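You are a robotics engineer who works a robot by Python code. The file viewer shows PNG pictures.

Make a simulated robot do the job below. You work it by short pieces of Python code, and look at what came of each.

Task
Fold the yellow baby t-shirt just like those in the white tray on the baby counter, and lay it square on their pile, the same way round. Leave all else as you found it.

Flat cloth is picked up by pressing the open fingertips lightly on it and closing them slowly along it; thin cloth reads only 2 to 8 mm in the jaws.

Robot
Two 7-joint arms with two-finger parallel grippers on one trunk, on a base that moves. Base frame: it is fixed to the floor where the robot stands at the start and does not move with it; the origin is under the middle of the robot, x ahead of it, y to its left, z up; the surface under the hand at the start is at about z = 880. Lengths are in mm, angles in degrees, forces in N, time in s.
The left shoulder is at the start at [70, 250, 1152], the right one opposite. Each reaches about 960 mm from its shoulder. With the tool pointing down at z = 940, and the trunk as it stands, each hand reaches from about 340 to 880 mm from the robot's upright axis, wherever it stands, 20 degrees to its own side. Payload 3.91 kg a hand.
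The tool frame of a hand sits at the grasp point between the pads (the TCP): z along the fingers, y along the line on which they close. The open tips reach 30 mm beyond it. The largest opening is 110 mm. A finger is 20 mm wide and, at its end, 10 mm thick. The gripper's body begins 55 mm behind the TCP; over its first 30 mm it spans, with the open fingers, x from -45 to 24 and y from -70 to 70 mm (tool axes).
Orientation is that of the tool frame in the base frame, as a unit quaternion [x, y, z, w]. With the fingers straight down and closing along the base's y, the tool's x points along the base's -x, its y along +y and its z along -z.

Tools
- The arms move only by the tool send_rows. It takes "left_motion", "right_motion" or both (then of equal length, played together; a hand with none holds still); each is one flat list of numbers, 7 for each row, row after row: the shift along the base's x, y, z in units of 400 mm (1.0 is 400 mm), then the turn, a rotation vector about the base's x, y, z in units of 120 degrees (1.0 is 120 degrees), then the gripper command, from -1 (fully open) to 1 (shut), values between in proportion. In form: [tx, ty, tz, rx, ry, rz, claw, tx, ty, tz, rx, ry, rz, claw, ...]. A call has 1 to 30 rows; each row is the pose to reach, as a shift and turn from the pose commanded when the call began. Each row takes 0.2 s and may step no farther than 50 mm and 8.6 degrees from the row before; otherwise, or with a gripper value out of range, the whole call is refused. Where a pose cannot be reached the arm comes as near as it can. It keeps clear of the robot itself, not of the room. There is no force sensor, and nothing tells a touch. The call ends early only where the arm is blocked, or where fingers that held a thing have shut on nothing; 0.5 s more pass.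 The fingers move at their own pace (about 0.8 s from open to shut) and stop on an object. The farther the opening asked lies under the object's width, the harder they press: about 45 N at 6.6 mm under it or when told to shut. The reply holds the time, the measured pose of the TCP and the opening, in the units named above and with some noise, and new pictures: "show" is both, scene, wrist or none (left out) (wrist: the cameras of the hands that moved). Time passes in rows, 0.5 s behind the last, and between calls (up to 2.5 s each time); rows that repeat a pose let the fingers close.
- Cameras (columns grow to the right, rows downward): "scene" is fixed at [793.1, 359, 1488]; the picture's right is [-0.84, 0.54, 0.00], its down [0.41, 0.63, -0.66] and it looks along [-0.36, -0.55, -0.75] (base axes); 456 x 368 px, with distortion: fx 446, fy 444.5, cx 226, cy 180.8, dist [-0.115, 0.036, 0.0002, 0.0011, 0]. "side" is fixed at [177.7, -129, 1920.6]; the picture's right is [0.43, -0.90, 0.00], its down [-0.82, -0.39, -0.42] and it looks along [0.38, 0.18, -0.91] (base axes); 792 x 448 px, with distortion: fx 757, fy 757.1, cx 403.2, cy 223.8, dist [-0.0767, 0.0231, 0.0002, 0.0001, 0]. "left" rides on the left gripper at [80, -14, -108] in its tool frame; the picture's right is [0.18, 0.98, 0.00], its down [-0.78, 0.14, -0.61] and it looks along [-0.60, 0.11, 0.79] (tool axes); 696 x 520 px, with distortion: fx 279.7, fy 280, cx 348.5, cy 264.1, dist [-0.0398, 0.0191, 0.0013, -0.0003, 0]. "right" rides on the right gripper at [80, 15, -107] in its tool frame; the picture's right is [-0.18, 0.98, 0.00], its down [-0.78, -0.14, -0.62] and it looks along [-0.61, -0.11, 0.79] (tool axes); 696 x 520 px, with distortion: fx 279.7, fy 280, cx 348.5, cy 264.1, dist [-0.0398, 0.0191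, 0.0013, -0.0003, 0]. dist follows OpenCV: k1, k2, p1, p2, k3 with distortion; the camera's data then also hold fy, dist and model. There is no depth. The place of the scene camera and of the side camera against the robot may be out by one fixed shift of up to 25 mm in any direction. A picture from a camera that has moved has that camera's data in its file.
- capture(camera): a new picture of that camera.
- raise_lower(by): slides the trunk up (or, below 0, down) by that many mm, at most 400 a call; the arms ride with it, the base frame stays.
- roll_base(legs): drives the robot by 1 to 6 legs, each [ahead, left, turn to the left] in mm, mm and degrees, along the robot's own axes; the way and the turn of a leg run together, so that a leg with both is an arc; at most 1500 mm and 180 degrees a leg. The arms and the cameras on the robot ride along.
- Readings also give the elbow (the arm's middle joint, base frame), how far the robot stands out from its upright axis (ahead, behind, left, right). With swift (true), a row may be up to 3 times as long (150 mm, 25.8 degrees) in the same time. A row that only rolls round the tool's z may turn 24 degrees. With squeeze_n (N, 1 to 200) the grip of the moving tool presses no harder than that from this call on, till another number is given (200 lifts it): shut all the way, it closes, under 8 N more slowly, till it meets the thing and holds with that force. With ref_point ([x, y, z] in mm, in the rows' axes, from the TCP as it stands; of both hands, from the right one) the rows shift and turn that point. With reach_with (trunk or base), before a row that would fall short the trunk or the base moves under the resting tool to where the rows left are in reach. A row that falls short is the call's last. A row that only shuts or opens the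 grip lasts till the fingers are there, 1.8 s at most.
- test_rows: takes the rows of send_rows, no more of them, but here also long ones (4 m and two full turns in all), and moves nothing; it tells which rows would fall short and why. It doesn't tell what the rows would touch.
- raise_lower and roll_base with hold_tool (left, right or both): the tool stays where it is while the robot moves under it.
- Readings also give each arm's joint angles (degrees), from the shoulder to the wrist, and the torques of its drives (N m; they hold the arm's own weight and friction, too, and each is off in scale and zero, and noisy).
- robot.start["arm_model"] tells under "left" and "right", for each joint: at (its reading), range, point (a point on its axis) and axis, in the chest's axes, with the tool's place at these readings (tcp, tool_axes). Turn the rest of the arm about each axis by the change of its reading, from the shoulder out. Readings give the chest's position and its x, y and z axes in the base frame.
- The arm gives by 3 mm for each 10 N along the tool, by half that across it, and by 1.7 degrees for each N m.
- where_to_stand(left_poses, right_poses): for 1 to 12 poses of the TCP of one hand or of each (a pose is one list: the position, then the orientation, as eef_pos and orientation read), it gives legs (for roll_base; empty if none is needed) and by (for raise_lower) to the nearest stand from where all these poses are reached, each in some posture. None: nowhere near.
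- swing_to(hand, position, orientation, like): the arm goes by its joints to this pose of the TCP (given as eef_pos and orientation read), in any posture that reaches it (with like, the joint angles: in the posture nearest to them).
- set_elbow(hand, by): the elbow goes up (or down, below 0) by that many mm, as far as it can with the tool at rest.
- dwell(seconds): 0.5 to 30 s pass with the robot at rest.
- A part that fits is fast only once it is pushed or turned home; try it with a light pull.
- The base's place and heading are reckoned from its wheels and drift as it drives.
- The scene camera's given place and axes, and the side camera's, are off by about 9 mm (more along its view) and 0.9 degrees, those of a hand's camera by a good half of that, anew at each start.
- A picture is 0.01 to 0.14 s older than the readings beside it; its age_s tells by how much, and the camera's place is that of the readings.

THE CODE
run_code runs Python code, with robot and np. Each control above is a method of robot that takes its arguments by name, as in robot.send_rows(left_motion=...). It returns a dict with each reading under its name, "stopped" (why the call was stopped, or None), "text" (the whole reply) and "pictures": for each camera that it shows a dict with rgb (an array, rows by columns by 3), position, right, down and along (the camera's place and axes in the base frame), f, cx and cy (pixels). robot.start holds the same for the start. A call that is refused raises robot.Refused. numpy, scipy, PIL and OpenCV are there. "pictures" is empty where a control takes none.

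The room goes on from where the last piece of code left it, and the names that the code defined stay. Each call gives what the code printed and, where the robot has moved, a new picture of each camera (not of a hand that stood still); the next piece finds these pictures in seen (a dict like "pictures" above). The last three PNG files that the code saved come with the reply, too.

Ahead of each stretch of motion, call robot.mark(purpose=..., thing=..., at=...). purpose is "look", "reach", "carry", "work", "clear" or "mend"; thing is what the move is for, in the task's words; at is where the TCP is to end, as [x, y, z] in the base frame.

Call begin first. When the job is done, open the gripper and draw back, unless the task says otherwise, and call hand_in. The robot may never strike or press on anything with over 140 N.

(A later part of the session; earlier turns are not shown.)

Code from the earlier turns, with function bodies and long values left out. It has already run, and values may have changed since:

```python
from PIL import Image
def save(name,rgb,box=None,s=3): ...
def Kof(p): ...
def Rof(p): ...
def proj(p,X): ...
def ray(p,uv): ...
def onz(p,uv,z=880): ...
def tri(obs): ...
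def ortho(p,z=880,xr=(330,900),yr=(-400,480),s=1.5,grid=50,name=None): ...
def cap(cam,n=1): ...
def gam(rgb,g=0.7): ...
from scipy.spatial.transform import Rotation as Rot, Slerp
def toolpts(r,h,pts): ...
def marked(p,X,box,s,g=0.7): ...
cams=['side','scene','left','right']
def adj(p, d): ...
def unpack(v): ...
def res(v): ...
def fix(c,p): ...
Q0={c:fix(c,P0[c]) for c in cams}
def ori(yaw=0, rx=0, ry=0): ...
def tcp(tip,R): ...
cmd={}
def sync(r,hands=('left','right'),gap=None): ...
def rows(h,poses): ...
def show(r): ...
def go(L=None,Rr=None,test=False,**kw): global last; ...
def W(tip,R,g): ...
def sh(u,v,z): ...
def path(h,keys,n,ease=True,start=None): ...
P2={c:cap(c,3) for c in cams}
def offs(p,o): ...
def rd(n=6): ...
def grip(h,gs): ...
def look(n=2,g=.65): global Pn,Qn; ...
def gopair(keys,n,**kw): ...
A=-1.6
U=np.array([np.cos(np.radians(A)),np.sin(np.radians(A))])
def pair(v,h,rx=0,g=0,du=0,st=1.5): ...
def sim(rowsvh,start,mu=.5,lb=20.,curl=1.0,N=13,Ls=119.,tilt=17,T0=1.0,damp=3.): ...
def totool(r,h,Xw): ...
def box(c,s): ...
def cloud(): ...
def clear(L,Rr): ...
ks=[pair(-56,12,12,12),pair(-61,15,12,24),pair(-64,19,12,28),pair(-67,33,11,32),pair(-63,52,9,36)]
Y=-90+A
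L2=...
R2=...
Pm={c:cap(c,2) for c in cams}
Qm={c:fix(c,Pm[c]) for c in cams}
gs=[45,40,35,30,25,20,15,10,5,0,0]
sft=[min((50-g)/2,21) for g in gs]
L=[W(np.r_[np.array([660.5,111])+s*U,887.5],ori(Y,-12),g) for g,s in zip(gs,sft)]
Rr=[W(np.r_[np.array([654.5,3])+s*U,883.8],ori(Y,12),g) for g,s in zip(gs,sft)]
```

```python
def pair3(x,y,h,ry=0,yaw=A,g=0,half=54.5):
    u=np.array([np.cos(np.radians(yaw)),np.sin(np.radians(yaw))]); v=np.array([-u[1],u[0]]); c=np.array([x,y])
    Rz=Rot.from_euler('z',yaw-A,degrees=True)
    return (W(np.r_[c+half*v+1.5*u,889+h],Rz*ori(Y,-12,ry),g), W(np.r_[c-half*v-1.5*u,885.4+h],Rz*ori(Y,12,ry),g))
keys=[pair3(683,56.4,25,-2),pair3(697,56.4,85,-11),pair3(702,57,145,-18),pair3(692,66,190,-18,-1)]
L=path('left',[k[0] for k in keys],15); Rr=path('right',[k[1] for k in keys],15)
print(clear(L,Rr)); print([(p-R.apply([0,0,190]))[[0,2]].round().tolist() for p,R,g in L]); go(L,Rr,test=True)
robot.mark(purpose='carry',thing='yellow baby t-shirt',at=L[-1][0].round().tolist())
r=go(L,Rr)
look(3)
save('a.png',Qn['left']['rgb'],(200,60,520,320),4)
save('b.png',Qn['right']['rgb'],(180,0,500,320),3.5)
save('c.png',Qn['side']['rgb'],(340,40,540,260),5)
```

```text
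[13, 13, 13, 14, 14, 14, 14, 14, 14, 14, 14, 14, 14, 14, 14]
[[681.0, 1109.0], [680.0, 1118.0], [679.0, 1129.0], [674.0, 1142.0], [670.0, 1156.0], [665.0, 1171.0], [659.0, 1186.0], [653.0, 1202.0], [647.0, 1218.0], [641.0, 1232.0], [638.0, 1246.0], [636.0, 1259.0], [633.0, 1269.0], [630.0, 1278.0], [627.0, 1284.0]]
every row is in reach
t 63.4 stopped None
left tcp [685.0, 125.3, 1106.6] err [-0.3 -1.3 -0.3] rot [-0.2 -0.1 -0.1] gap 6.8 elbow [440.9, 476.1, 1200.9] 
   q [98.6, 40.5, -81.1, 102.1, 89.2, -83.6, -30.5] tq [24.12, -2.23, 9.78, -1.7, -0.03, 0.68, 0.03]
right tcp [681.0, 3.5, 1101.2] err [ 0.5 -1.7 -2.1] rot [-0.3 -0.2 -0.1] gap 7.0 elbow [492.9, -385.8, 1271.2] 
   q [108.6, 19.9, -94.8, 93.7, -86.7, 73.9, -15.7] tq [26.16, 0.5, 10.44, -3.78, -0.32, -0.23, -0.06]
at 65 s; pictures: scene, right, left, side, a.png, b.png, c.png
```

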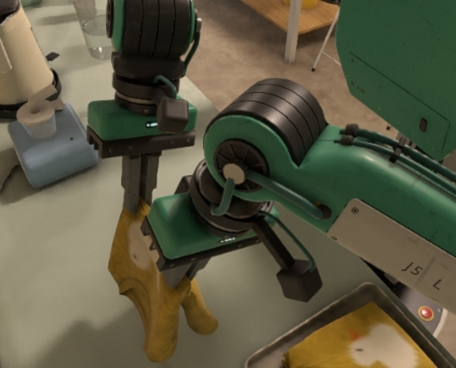

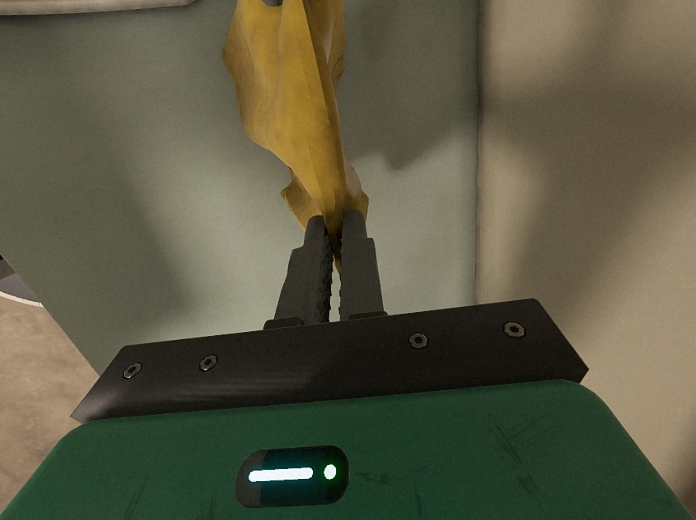

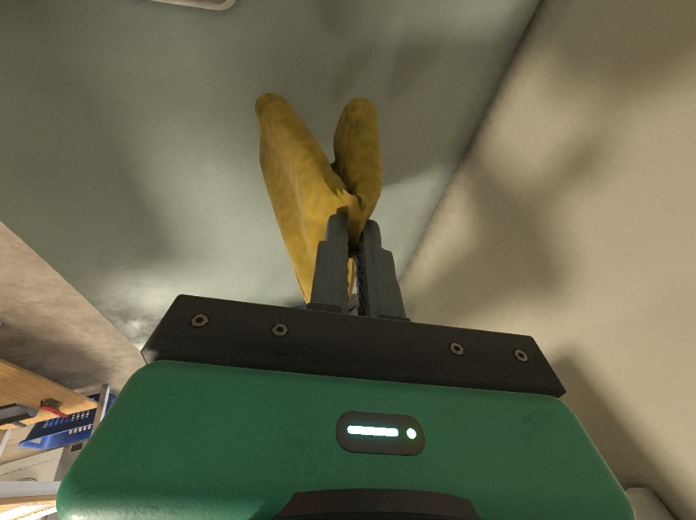

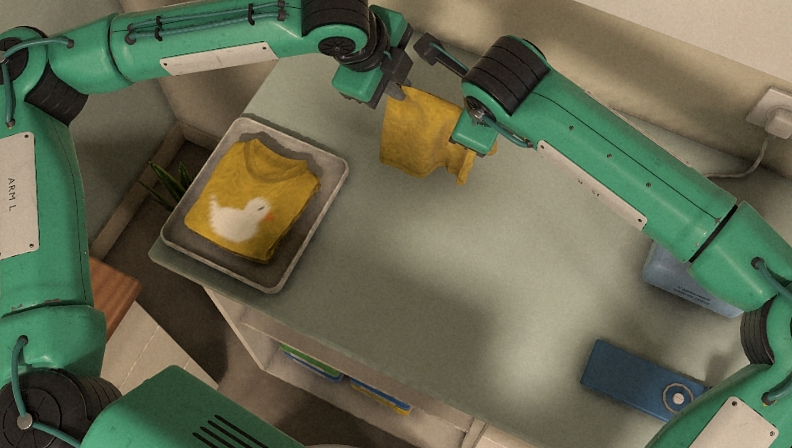

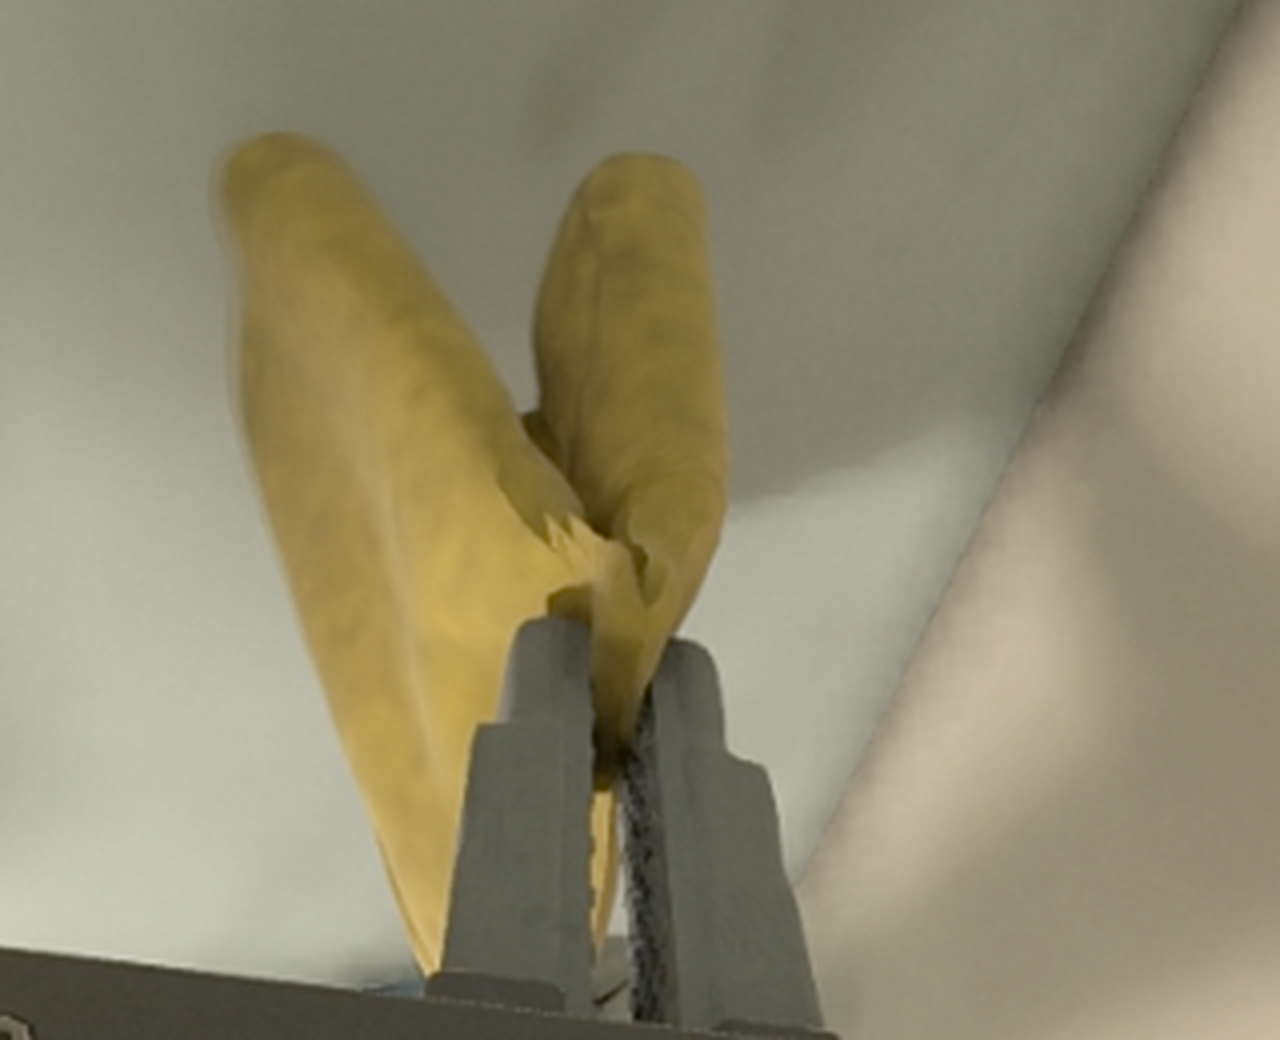

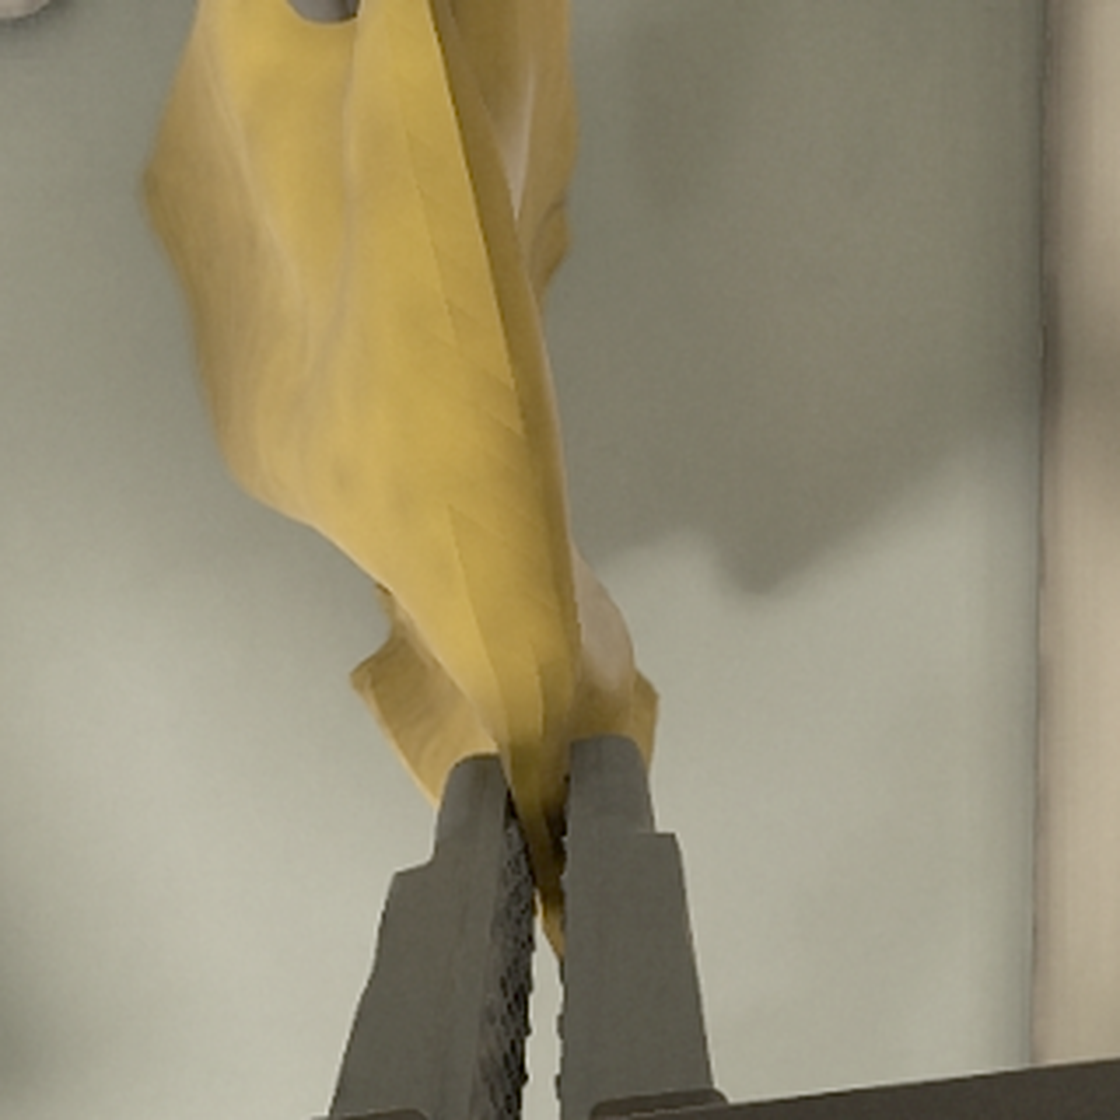

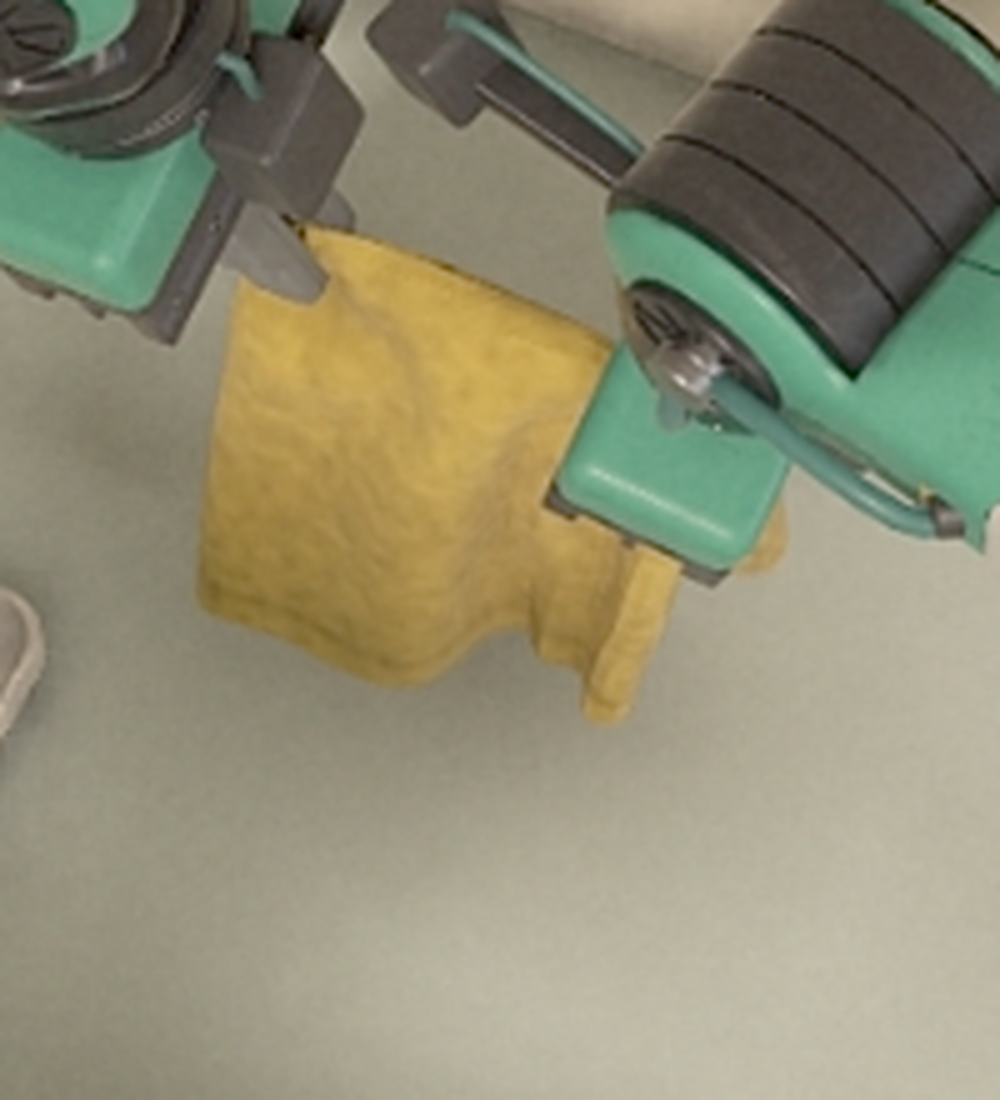

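```python
look(3)
print(toolpts(r,'left',[0,0,30]),toolpts(r,'right',[0,0,30]))
print('hem L',tri([(Qn['left'],(266,94)),(Qn['scene'],(206,332)),(Qn['side'],(380.6,160))]))
print('shoulder L',tri([(Qn['left'],(360,99)),(Qn['scene'],(158,361))]))
print('hem R',tri([(Qn['side'],(459,183)),(Qn['right'],(280.5,194))]))
print('hem belly',tri([(Qn['side'],(420,177)),(Qn['right'],(222,55))]))
save('a.png',Qn['scene']['rgb'],(80,180,260,368),6)
Qp=fix('side',cap('side',5)); Qp['rgb']=gam(Qp['rgb'],.8)
ortho(Qp,920,(400,680),(170,410),3.5,20,name='b.png')
```

```text
[ 694.2  119.1 1078.7] [ 690.1    9.7 1073.3]
hem L (array([665.6, 133.6, 917.4]), [2.5, 6.9, 4.8])
shoulder L (array([744.7, 136.5, 929.8]), [1.9, 1.9])
hem R (array([666.9,  12.9, 937.2]), [1.7, 1.7])
hem belly (array([649.9,  93.5, 955.3]), [29.5, 29.5])
at 65 s; pictures: a.png, b.png
```

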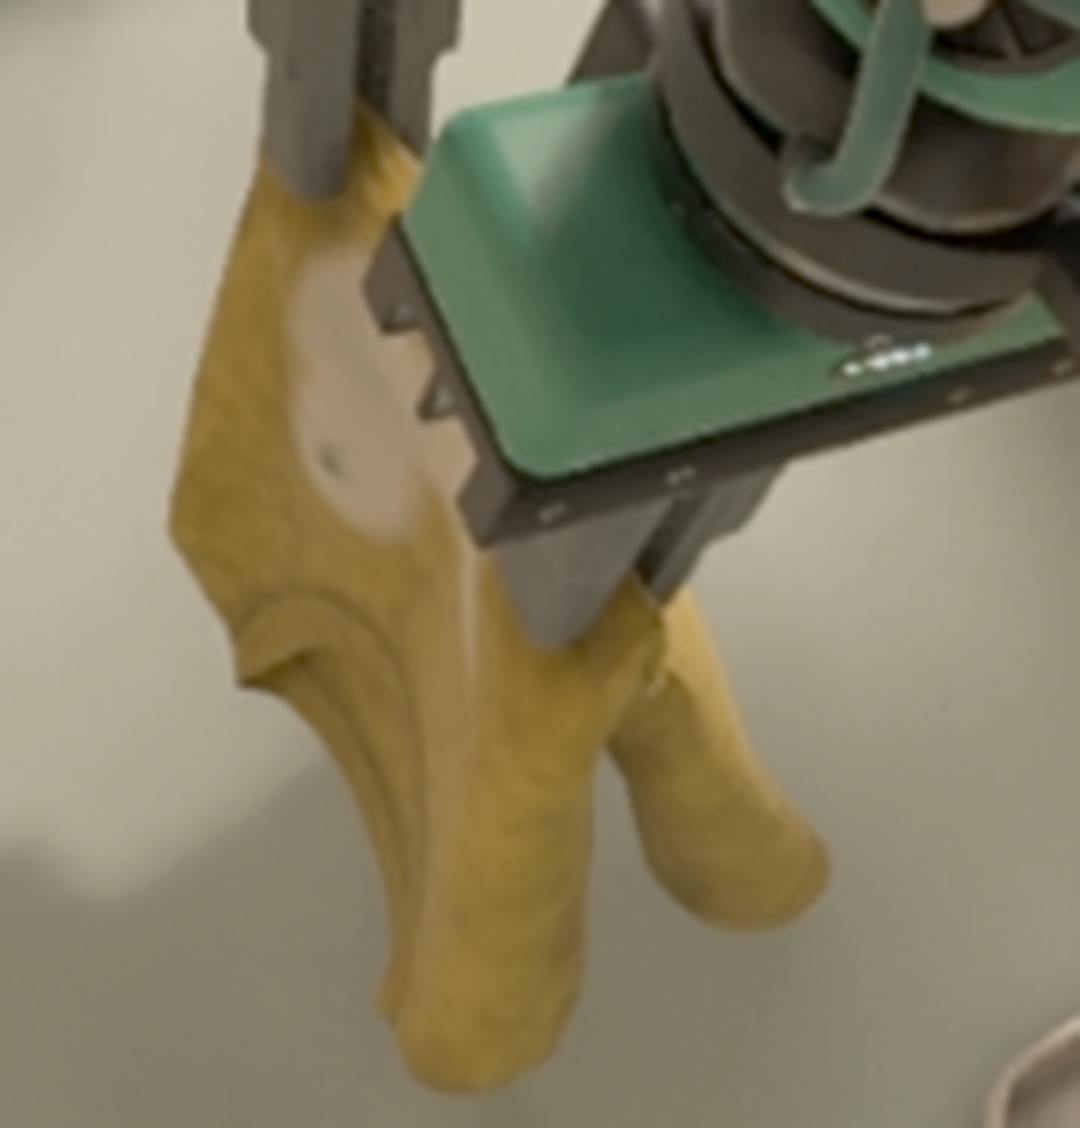

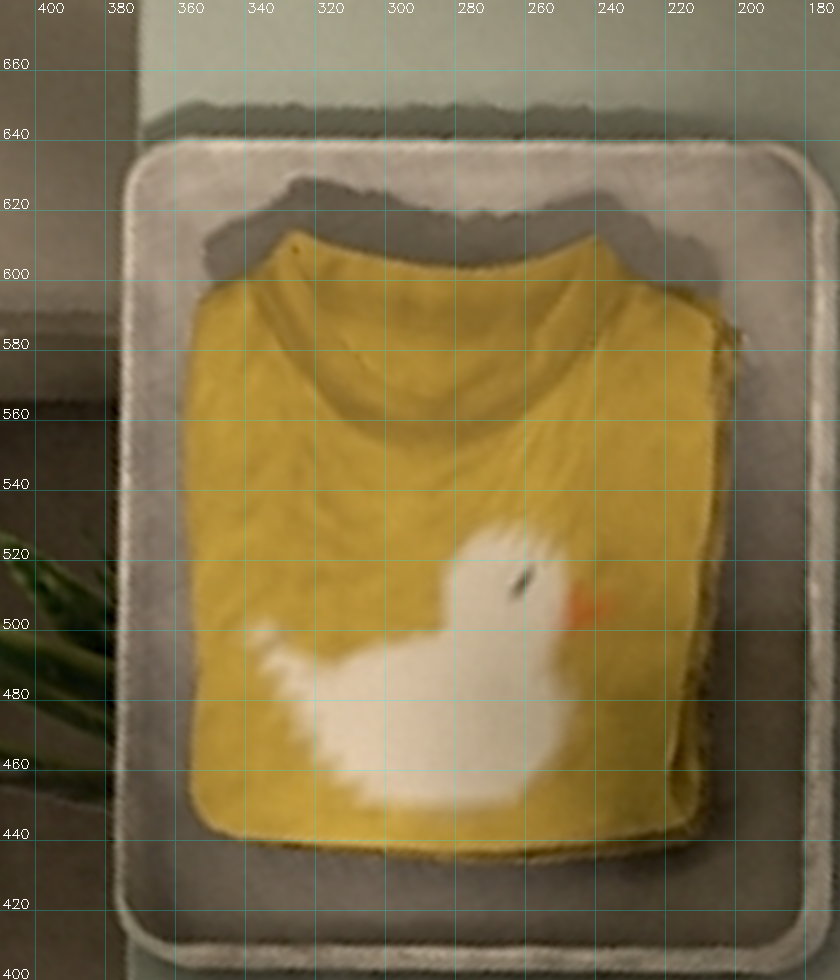

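```python
b0=onz(Q0['side'],[(218,385)],0)[0]; print('foot',b0)
for z in (400,450,500,550,600,700): print(z,onz(Q0['side'],[(143,291),(27,315)],z).round().tolist())
Qs=Qn['scene']
def orth(p,z): return ortho(p,z,(420,540),(190,370),2.5,20)
Image.fromarray(np.vstack([np.hstack([orth(p,z) for z in (918,926,934)]) for p in (Qn['side'],Qs)])).save('a.png')
save('b.png',gam(P2['side']['rgb']),(0,130,240,448),3.5)
keys=[pair3(655,180,214,-20,-.5),pair3(632,284,208,-25,0),pair3(570,284,180,-25,0),pair3(510,284,120,-25,0),pair3(460,284,52,-25,0),pair3(435,284,90,-25,0,30)]
go([k[0] for k in keys],[k[1] for k in keys],test=True)
```

```text
foot [342.2 470.2   0. ]
400 [[410.0, 595.0, 400.0], [255.0, 792.0, 400.0]]
450 [[403.0, 571.0, 450.0], [253.0, 762.0, 450.0]]
500 [[395.0, 547.0, 500.0], [250.0, 732.0, 500.0]]
550 [[387.0, 524.0, 550.0], [247.0, 701.0, 550.0]]
600 [[379.0, 500.0, 600.0], [244.0, 671.0, 600.0]]
700 [[363.0, 452.0, 700.0], [239.0, 611.0, 700.0]]
left hand would fall short: row 6 (row 6: joint 4 at its end (1 is at the shoulder); short by 35.0 mm and 0.0 degrees; the last pose is in reach with the trunk moved by -100.0 mm; with reach_with the robot looks for a place from which the rows are in reach)
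at 65 s; pictures: scene, side, a.png, b.png
```

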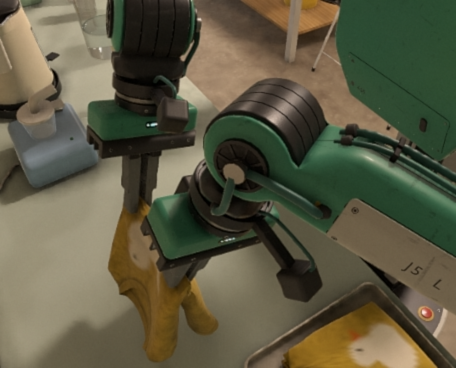

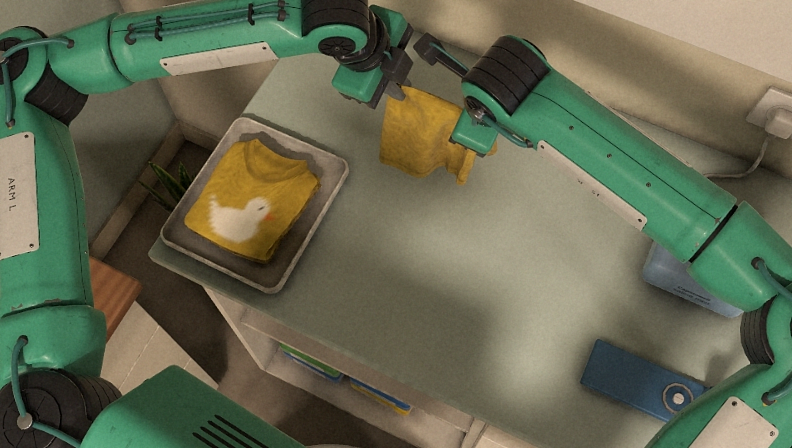

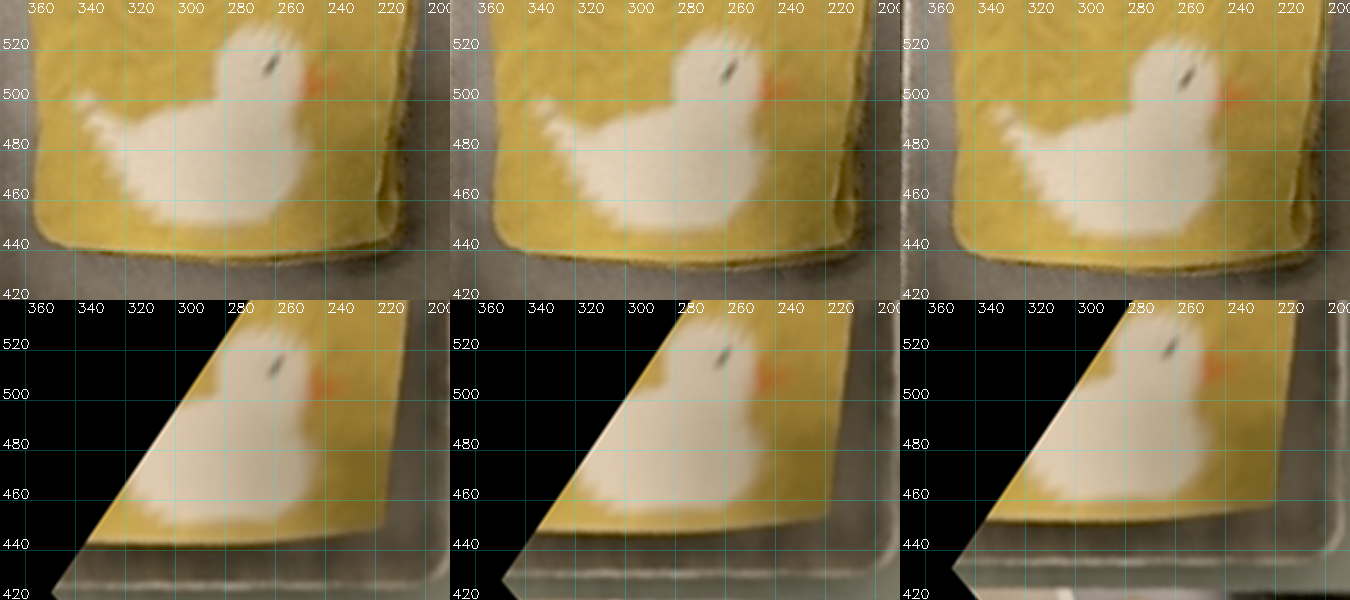

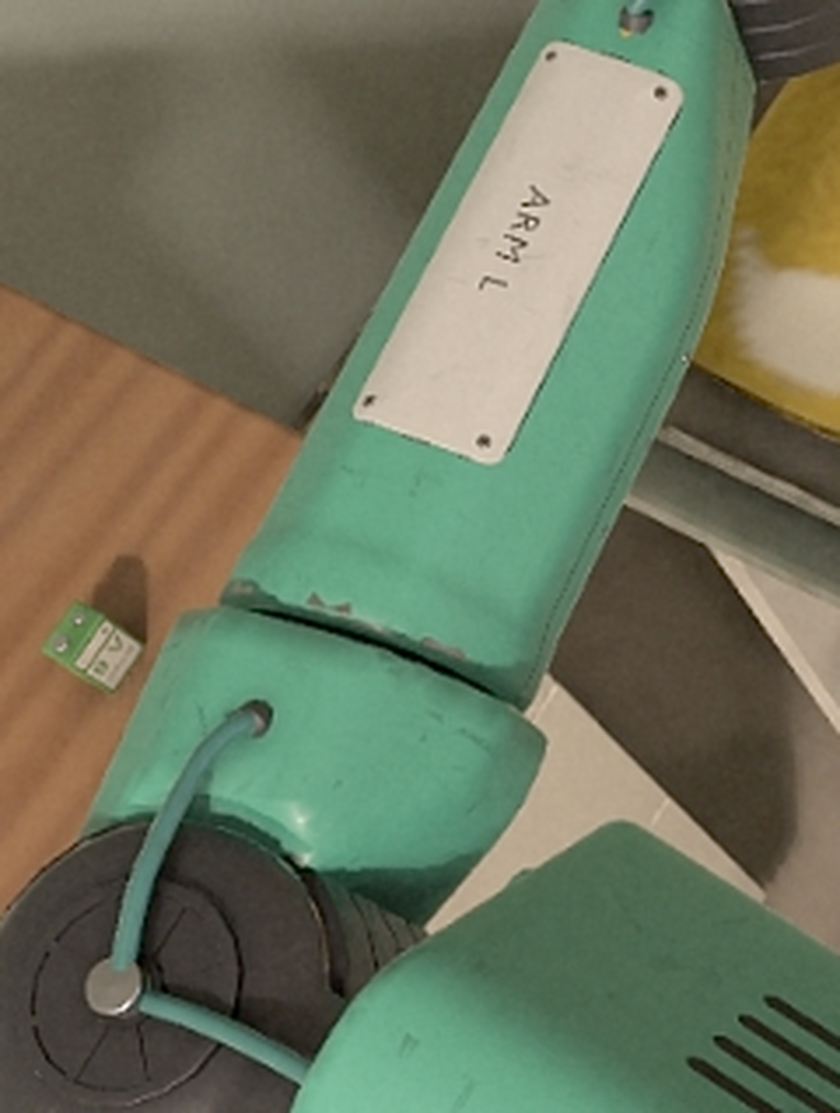

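```python
keys=[pair3(678,110,210,-19,-.8),pair3(650,220,214,-22,-.2),pair3(632,284,208,-24,0)]
L=path('left',[k[0] for k in keys],11); Rr=path('right',[k[1] for k in keys],11)
print(clear(L,Rr)); go(L,Rr,test=True)
robot.mark(purpose='carry',thing='yellow baby t-shirt',at=L[-1][0].round().tolist())
r=go(L,Rr)
look(3)
save('a.png',Qn['left']['rgb'],(140,0,520,320),3.5)
save('b.png',Qn['right']['rgb'],(100,0,500,320),3)
save('c.png',Qn['side']['rgb'],(130,20,380,300),4)
```

```text
[14, 14, 14, 15, 15, 15, 15, 15, 15, 15, 15]
every row is in reach
t 67.3 stopped None
left tcp [620.5, 343.0, 1123.2] err [-0.9 -1.4 -0.6] rot [0.2 0.  0. ] gap 6.8 elbow [271.0, 604.0, 1179.1] 
   q [99.4, 71.4, -78.1, 113.0, 93.1, -82.4, -49.8] tq [17.25, -2.8, 9.72, -2.53, 0.01, 0.67, -0.01]
right tcp [619.3, 221.8, 1118.0] err [ 0.6 -1.1 -2.2] rot [-0.1  0.1 -0.1] gap 7.0 elbow [493.0, -190.1, 1300.2] 
   q [112.5, -8.4, -94.3, 78.3, -89.8, 73.2, -2.9] tq [24.4, 5.25, 9.27, -4.23, -0.53, -0.28, 0.09]
at 68 s; pictures: scene, right, left, side, a.png, b.png, c.png
```

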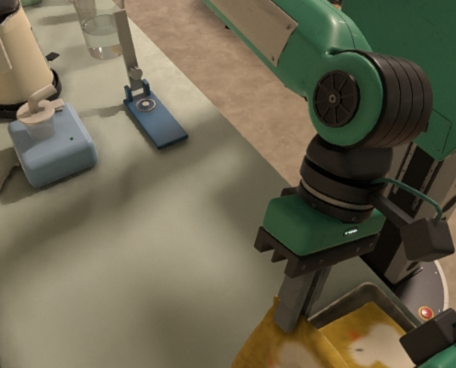

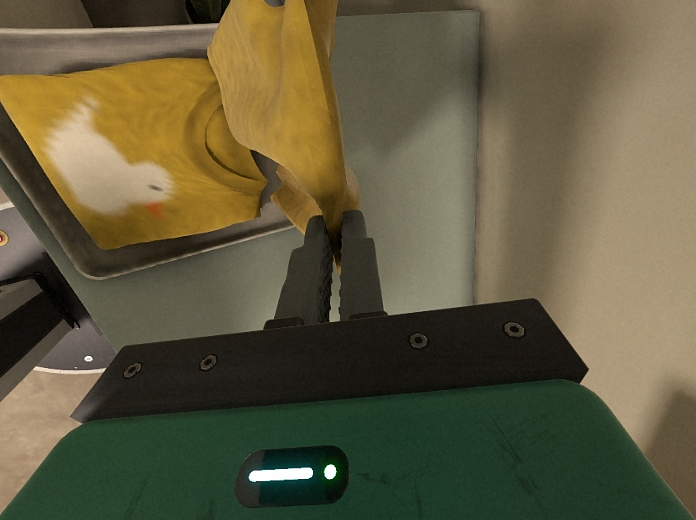

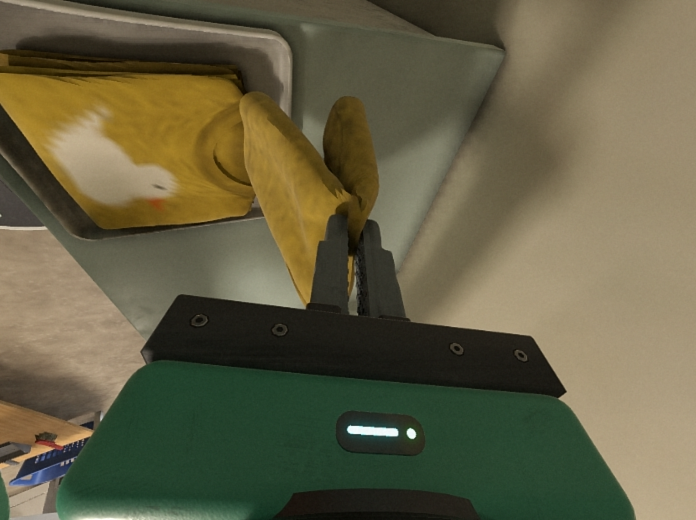

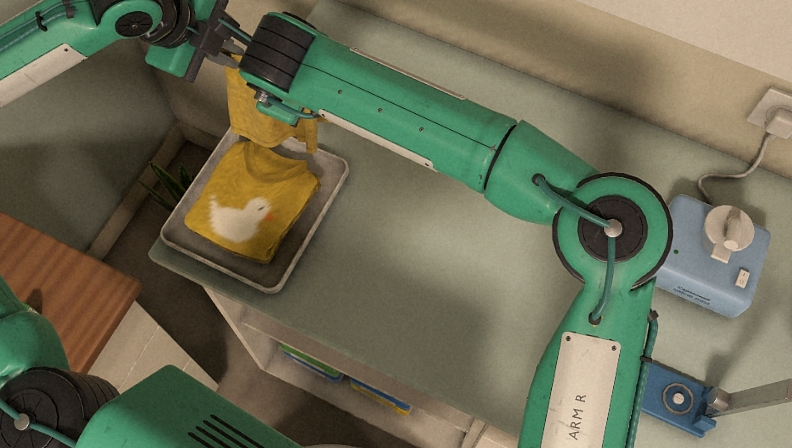

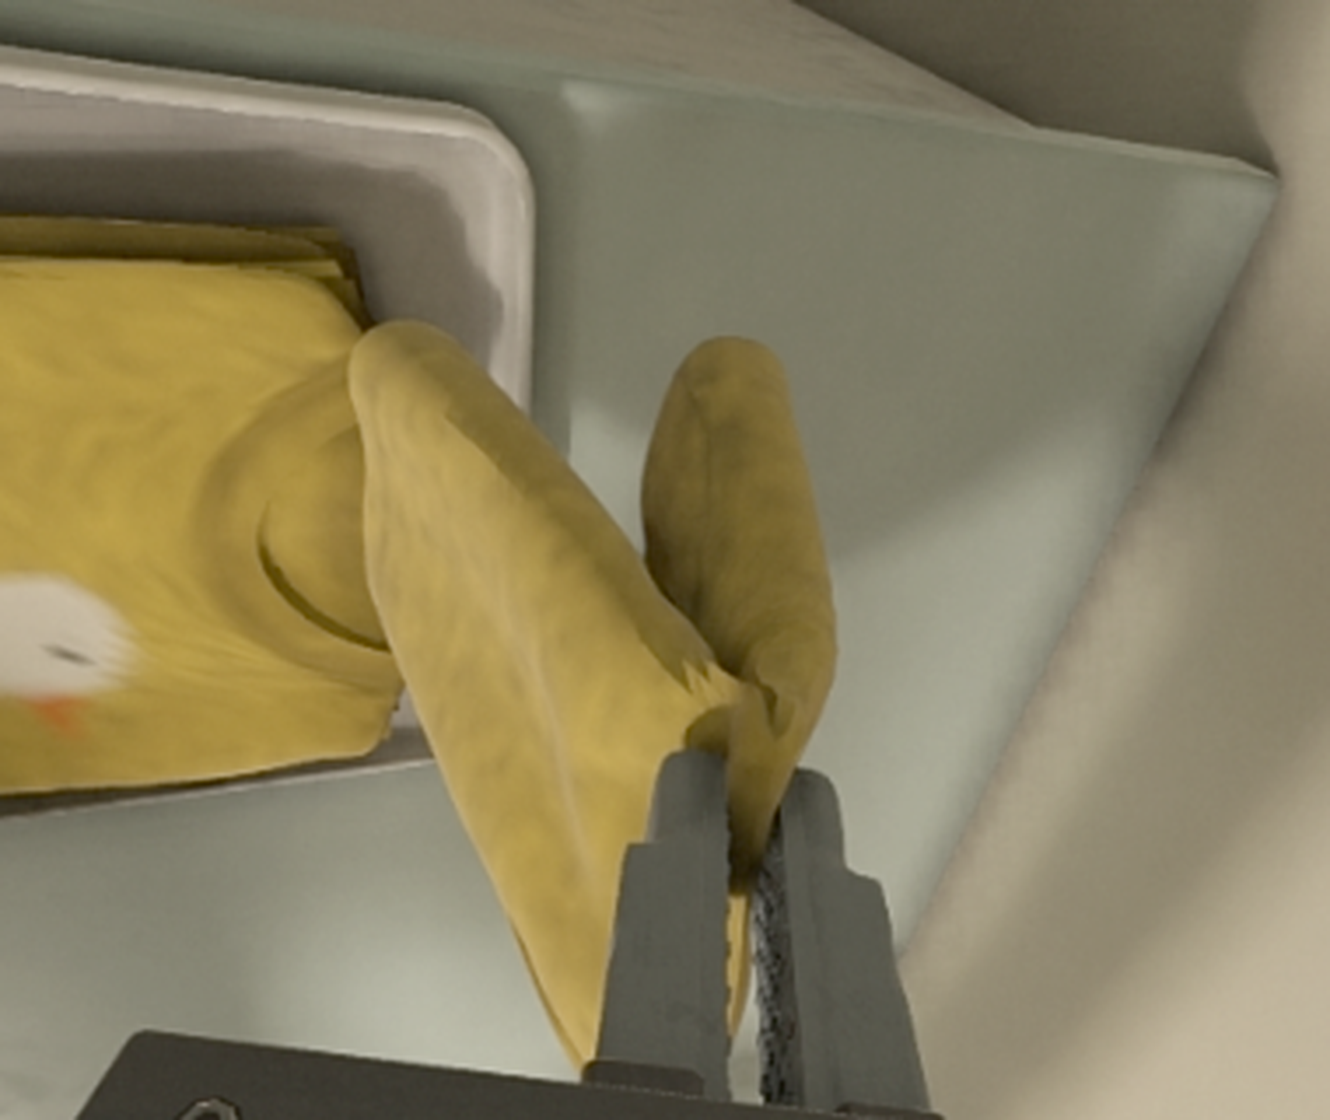

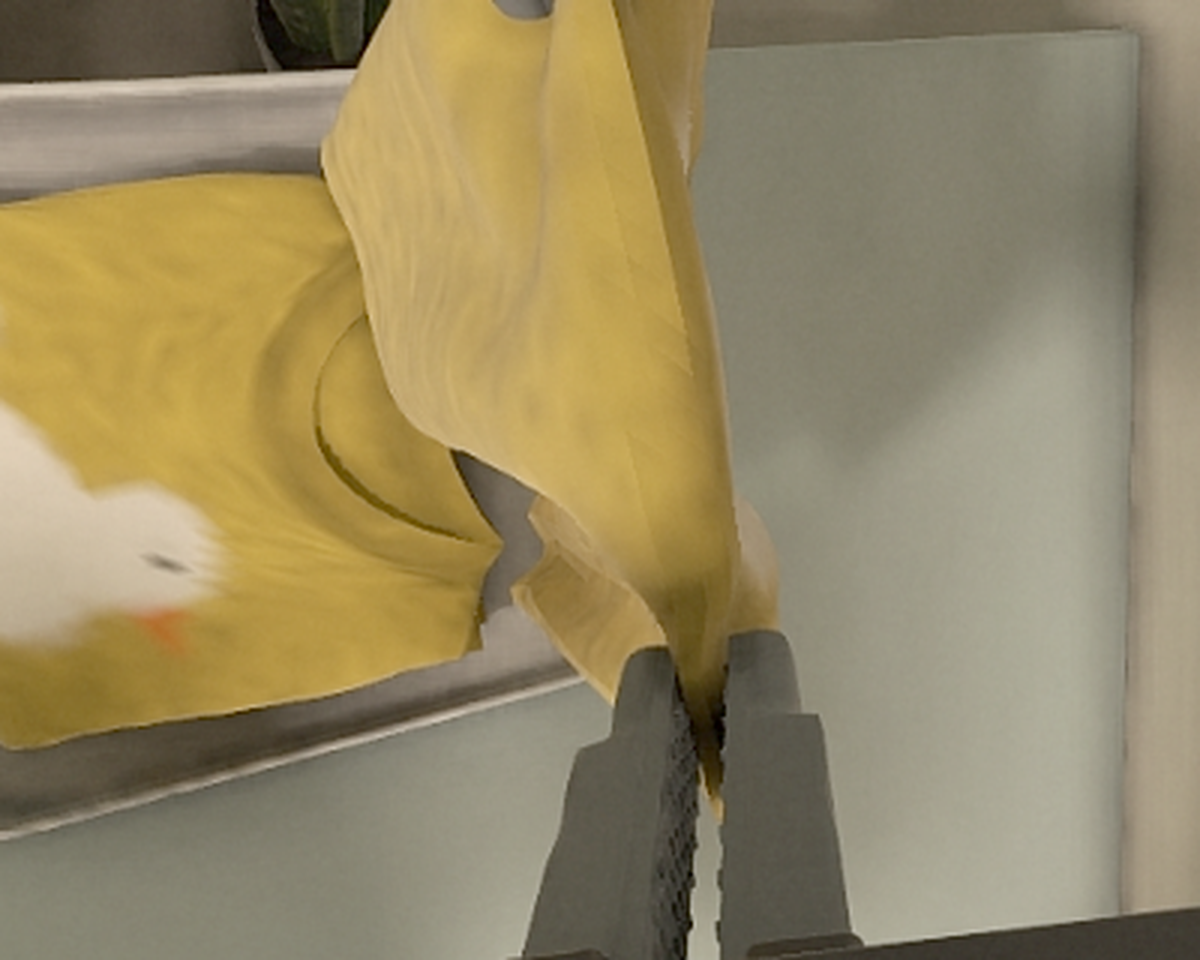

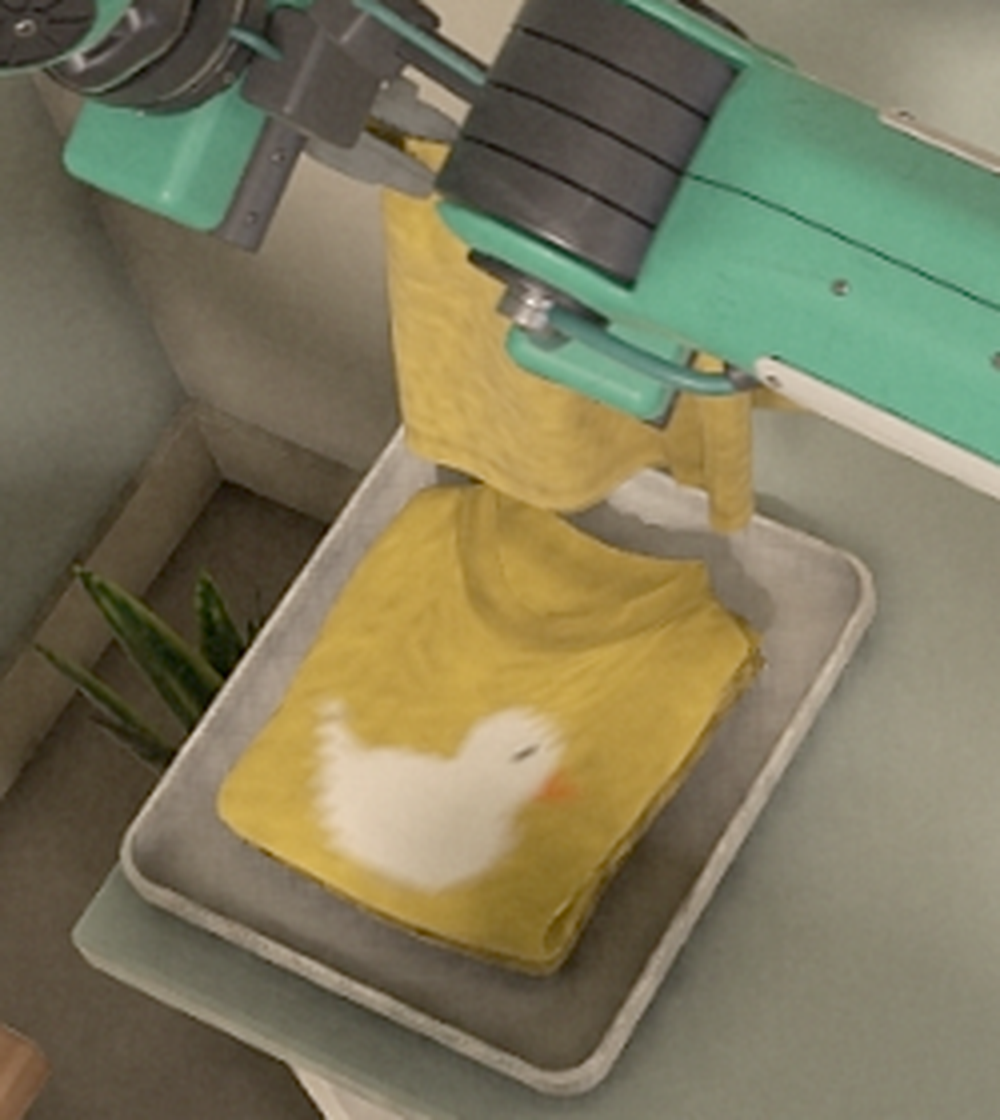

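```python
print('L',onz(Qn['left'],[(159,186.6),(157.2,203.8)],919)); print('R',onz(Qn['right'],[(154.5,186.8),(155,208),(266.8,181.2)],919))
print('hem R',tri([(Qn['side'],(130+730/4-.5,20+532/4-.5)),(Qn['right'],(100+513/3,592/3))]))
print('hem L',tri([(Qn['side'],(130+412/4-.5,20+450/4-.5)),(Qn['left'],(140+385/3.5,325/3.5))]))
robot.mark(purpose='carry',thing='yellow baby t-shirt',at=cmd['left'][0].round().tolist())
r=robot.set_elbow(hand='left',by=150); show(r)
keys=[pair3(575,284,184,-24,0),pair3(515,284,124,-22,0),pair3(480,284,80,-19,0),pair3(466,284,60,-17,0),pair3(461,284,52,-16,0)]
L=[k[0] for k in keys]; Rr=[k[1] for k in keys]
rel=[pair3(455,284,56,-16,0,24),pair3(445,284,85,-12,0,36)]
print(clear(L,Rr)); go(L+[k[0] for k in rel],Rr+[k[1] for k in rel],test=True)
```

```text
L [[512.7 260.9 919. ]
 [505.1 240.6 919. ]]
R [[513.5 261.6 919. ]
 [506.3 243.2 919. ]
 [613.9 244.  919. ]]
hem R (array([614.1, 229.1, 945.3]), [3.2, 3.2])
hem L (array([602.8, 356.1, 937.8]), [2.7, 2.7])
t 70.6 stopped None
left tcp [621.0, 343.4, 1123.1] err [-0.4 -1.  -0.7] rot [-0.1 -0.2 -0. ] gap 6.8 elbow [229.9, 580.9, 1317.0] 
   q [153.1, 62.7, -144.8, 113.1, 108.5, -58.9, -54.6] tq [15.62, -12.82, 9.62, -3.59, 0.02, 0.59, 0.06]
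right tcp [619.5, 222.0, 1117.8] err [ 0.8 -0.9 -2.4] rot [-0.1  0.1 -0.1] gap 7.0 elbow [493.0, -190.1, 1300.2] 
   q [112.4, -8.5, -94.4, 78.4, -89.9, 73.1, -2.9] tq [23.97, 4.86, 9.48, -4.64, -0.5, -0.13, 0.08]
[15, 15, 14, 14, 14]
every row is in reach
at 71 s; pictures: scene, side
```

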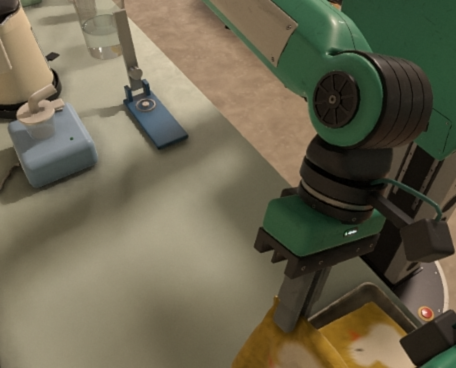

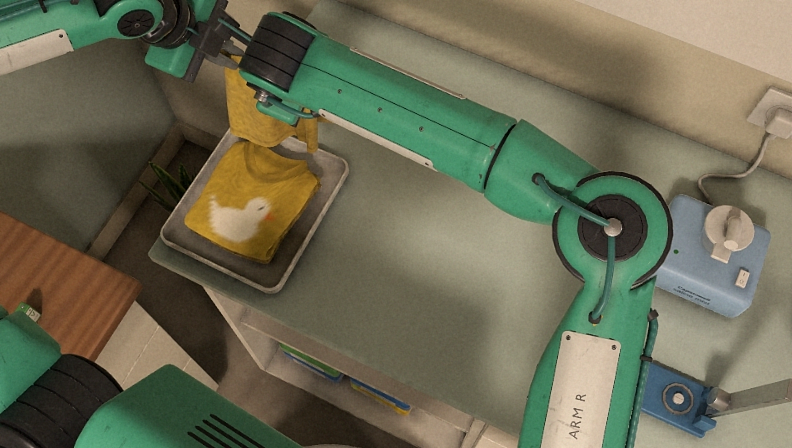

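```python
keys=[pair3(575,284.5,184,-24,0),pair3(517,284.5,126,-22,0),pair3(483,284.5,83,-19,0),pair3(469,284.5,63,-17,0),pair3(464,284.5,55,-16,0)]
L=[k[0] for k in keys]; Rr=[k[1] for k in keys]
robot.mark(purpose='carry',thing='yellow baby t-shirt',at=L[-1][0].round().tolist())
r=go(L,Rr,swift=True)
look(3)
save('a.png',Qn['left']['rgb'],(200,100,640,330),3.2)
save('b.png',Qn['right']['rgb'],(200,0,696,320),2.8)
Image.fromarray(np.hstack([ortho(Qn[c],935,(400,680),(180,390),2.2,20) for c in ('side','scene','right')])).save('c.png')
```

```text
t 72.3 stopped None
left tcp [455.8, 344.2, 972.3] err [-1.4 -0.8  0.1] rot [-0.  -0.1  0.1] gap 6.8 elbow [129.0, 631.1, 1139.9] 
   q [123.7, 93.3, -122.6, 138.9, 85.7, -72.3, -45.2] tq [7.2, -9.5, 8.16, -0.16, 0.14, 0.62, 0.16]
right tcp [454.4, 222.2, 967.2] err [-0.2 -1.3 -1.4] rot [-0.2 -0.2  0.2] gap 7.0 elbow [501.9, -160.9, 1252.9] 
   q [105.7, -12.7, -101.6, 100.5, -97.9, 67.4, 24.9] tq [19.41, 2.58, 8.91, -3.27, -0.52, -0.15, 0.09]
at 73 s; pictures: scene, right, left, side, a.png, b.png, c.png
```

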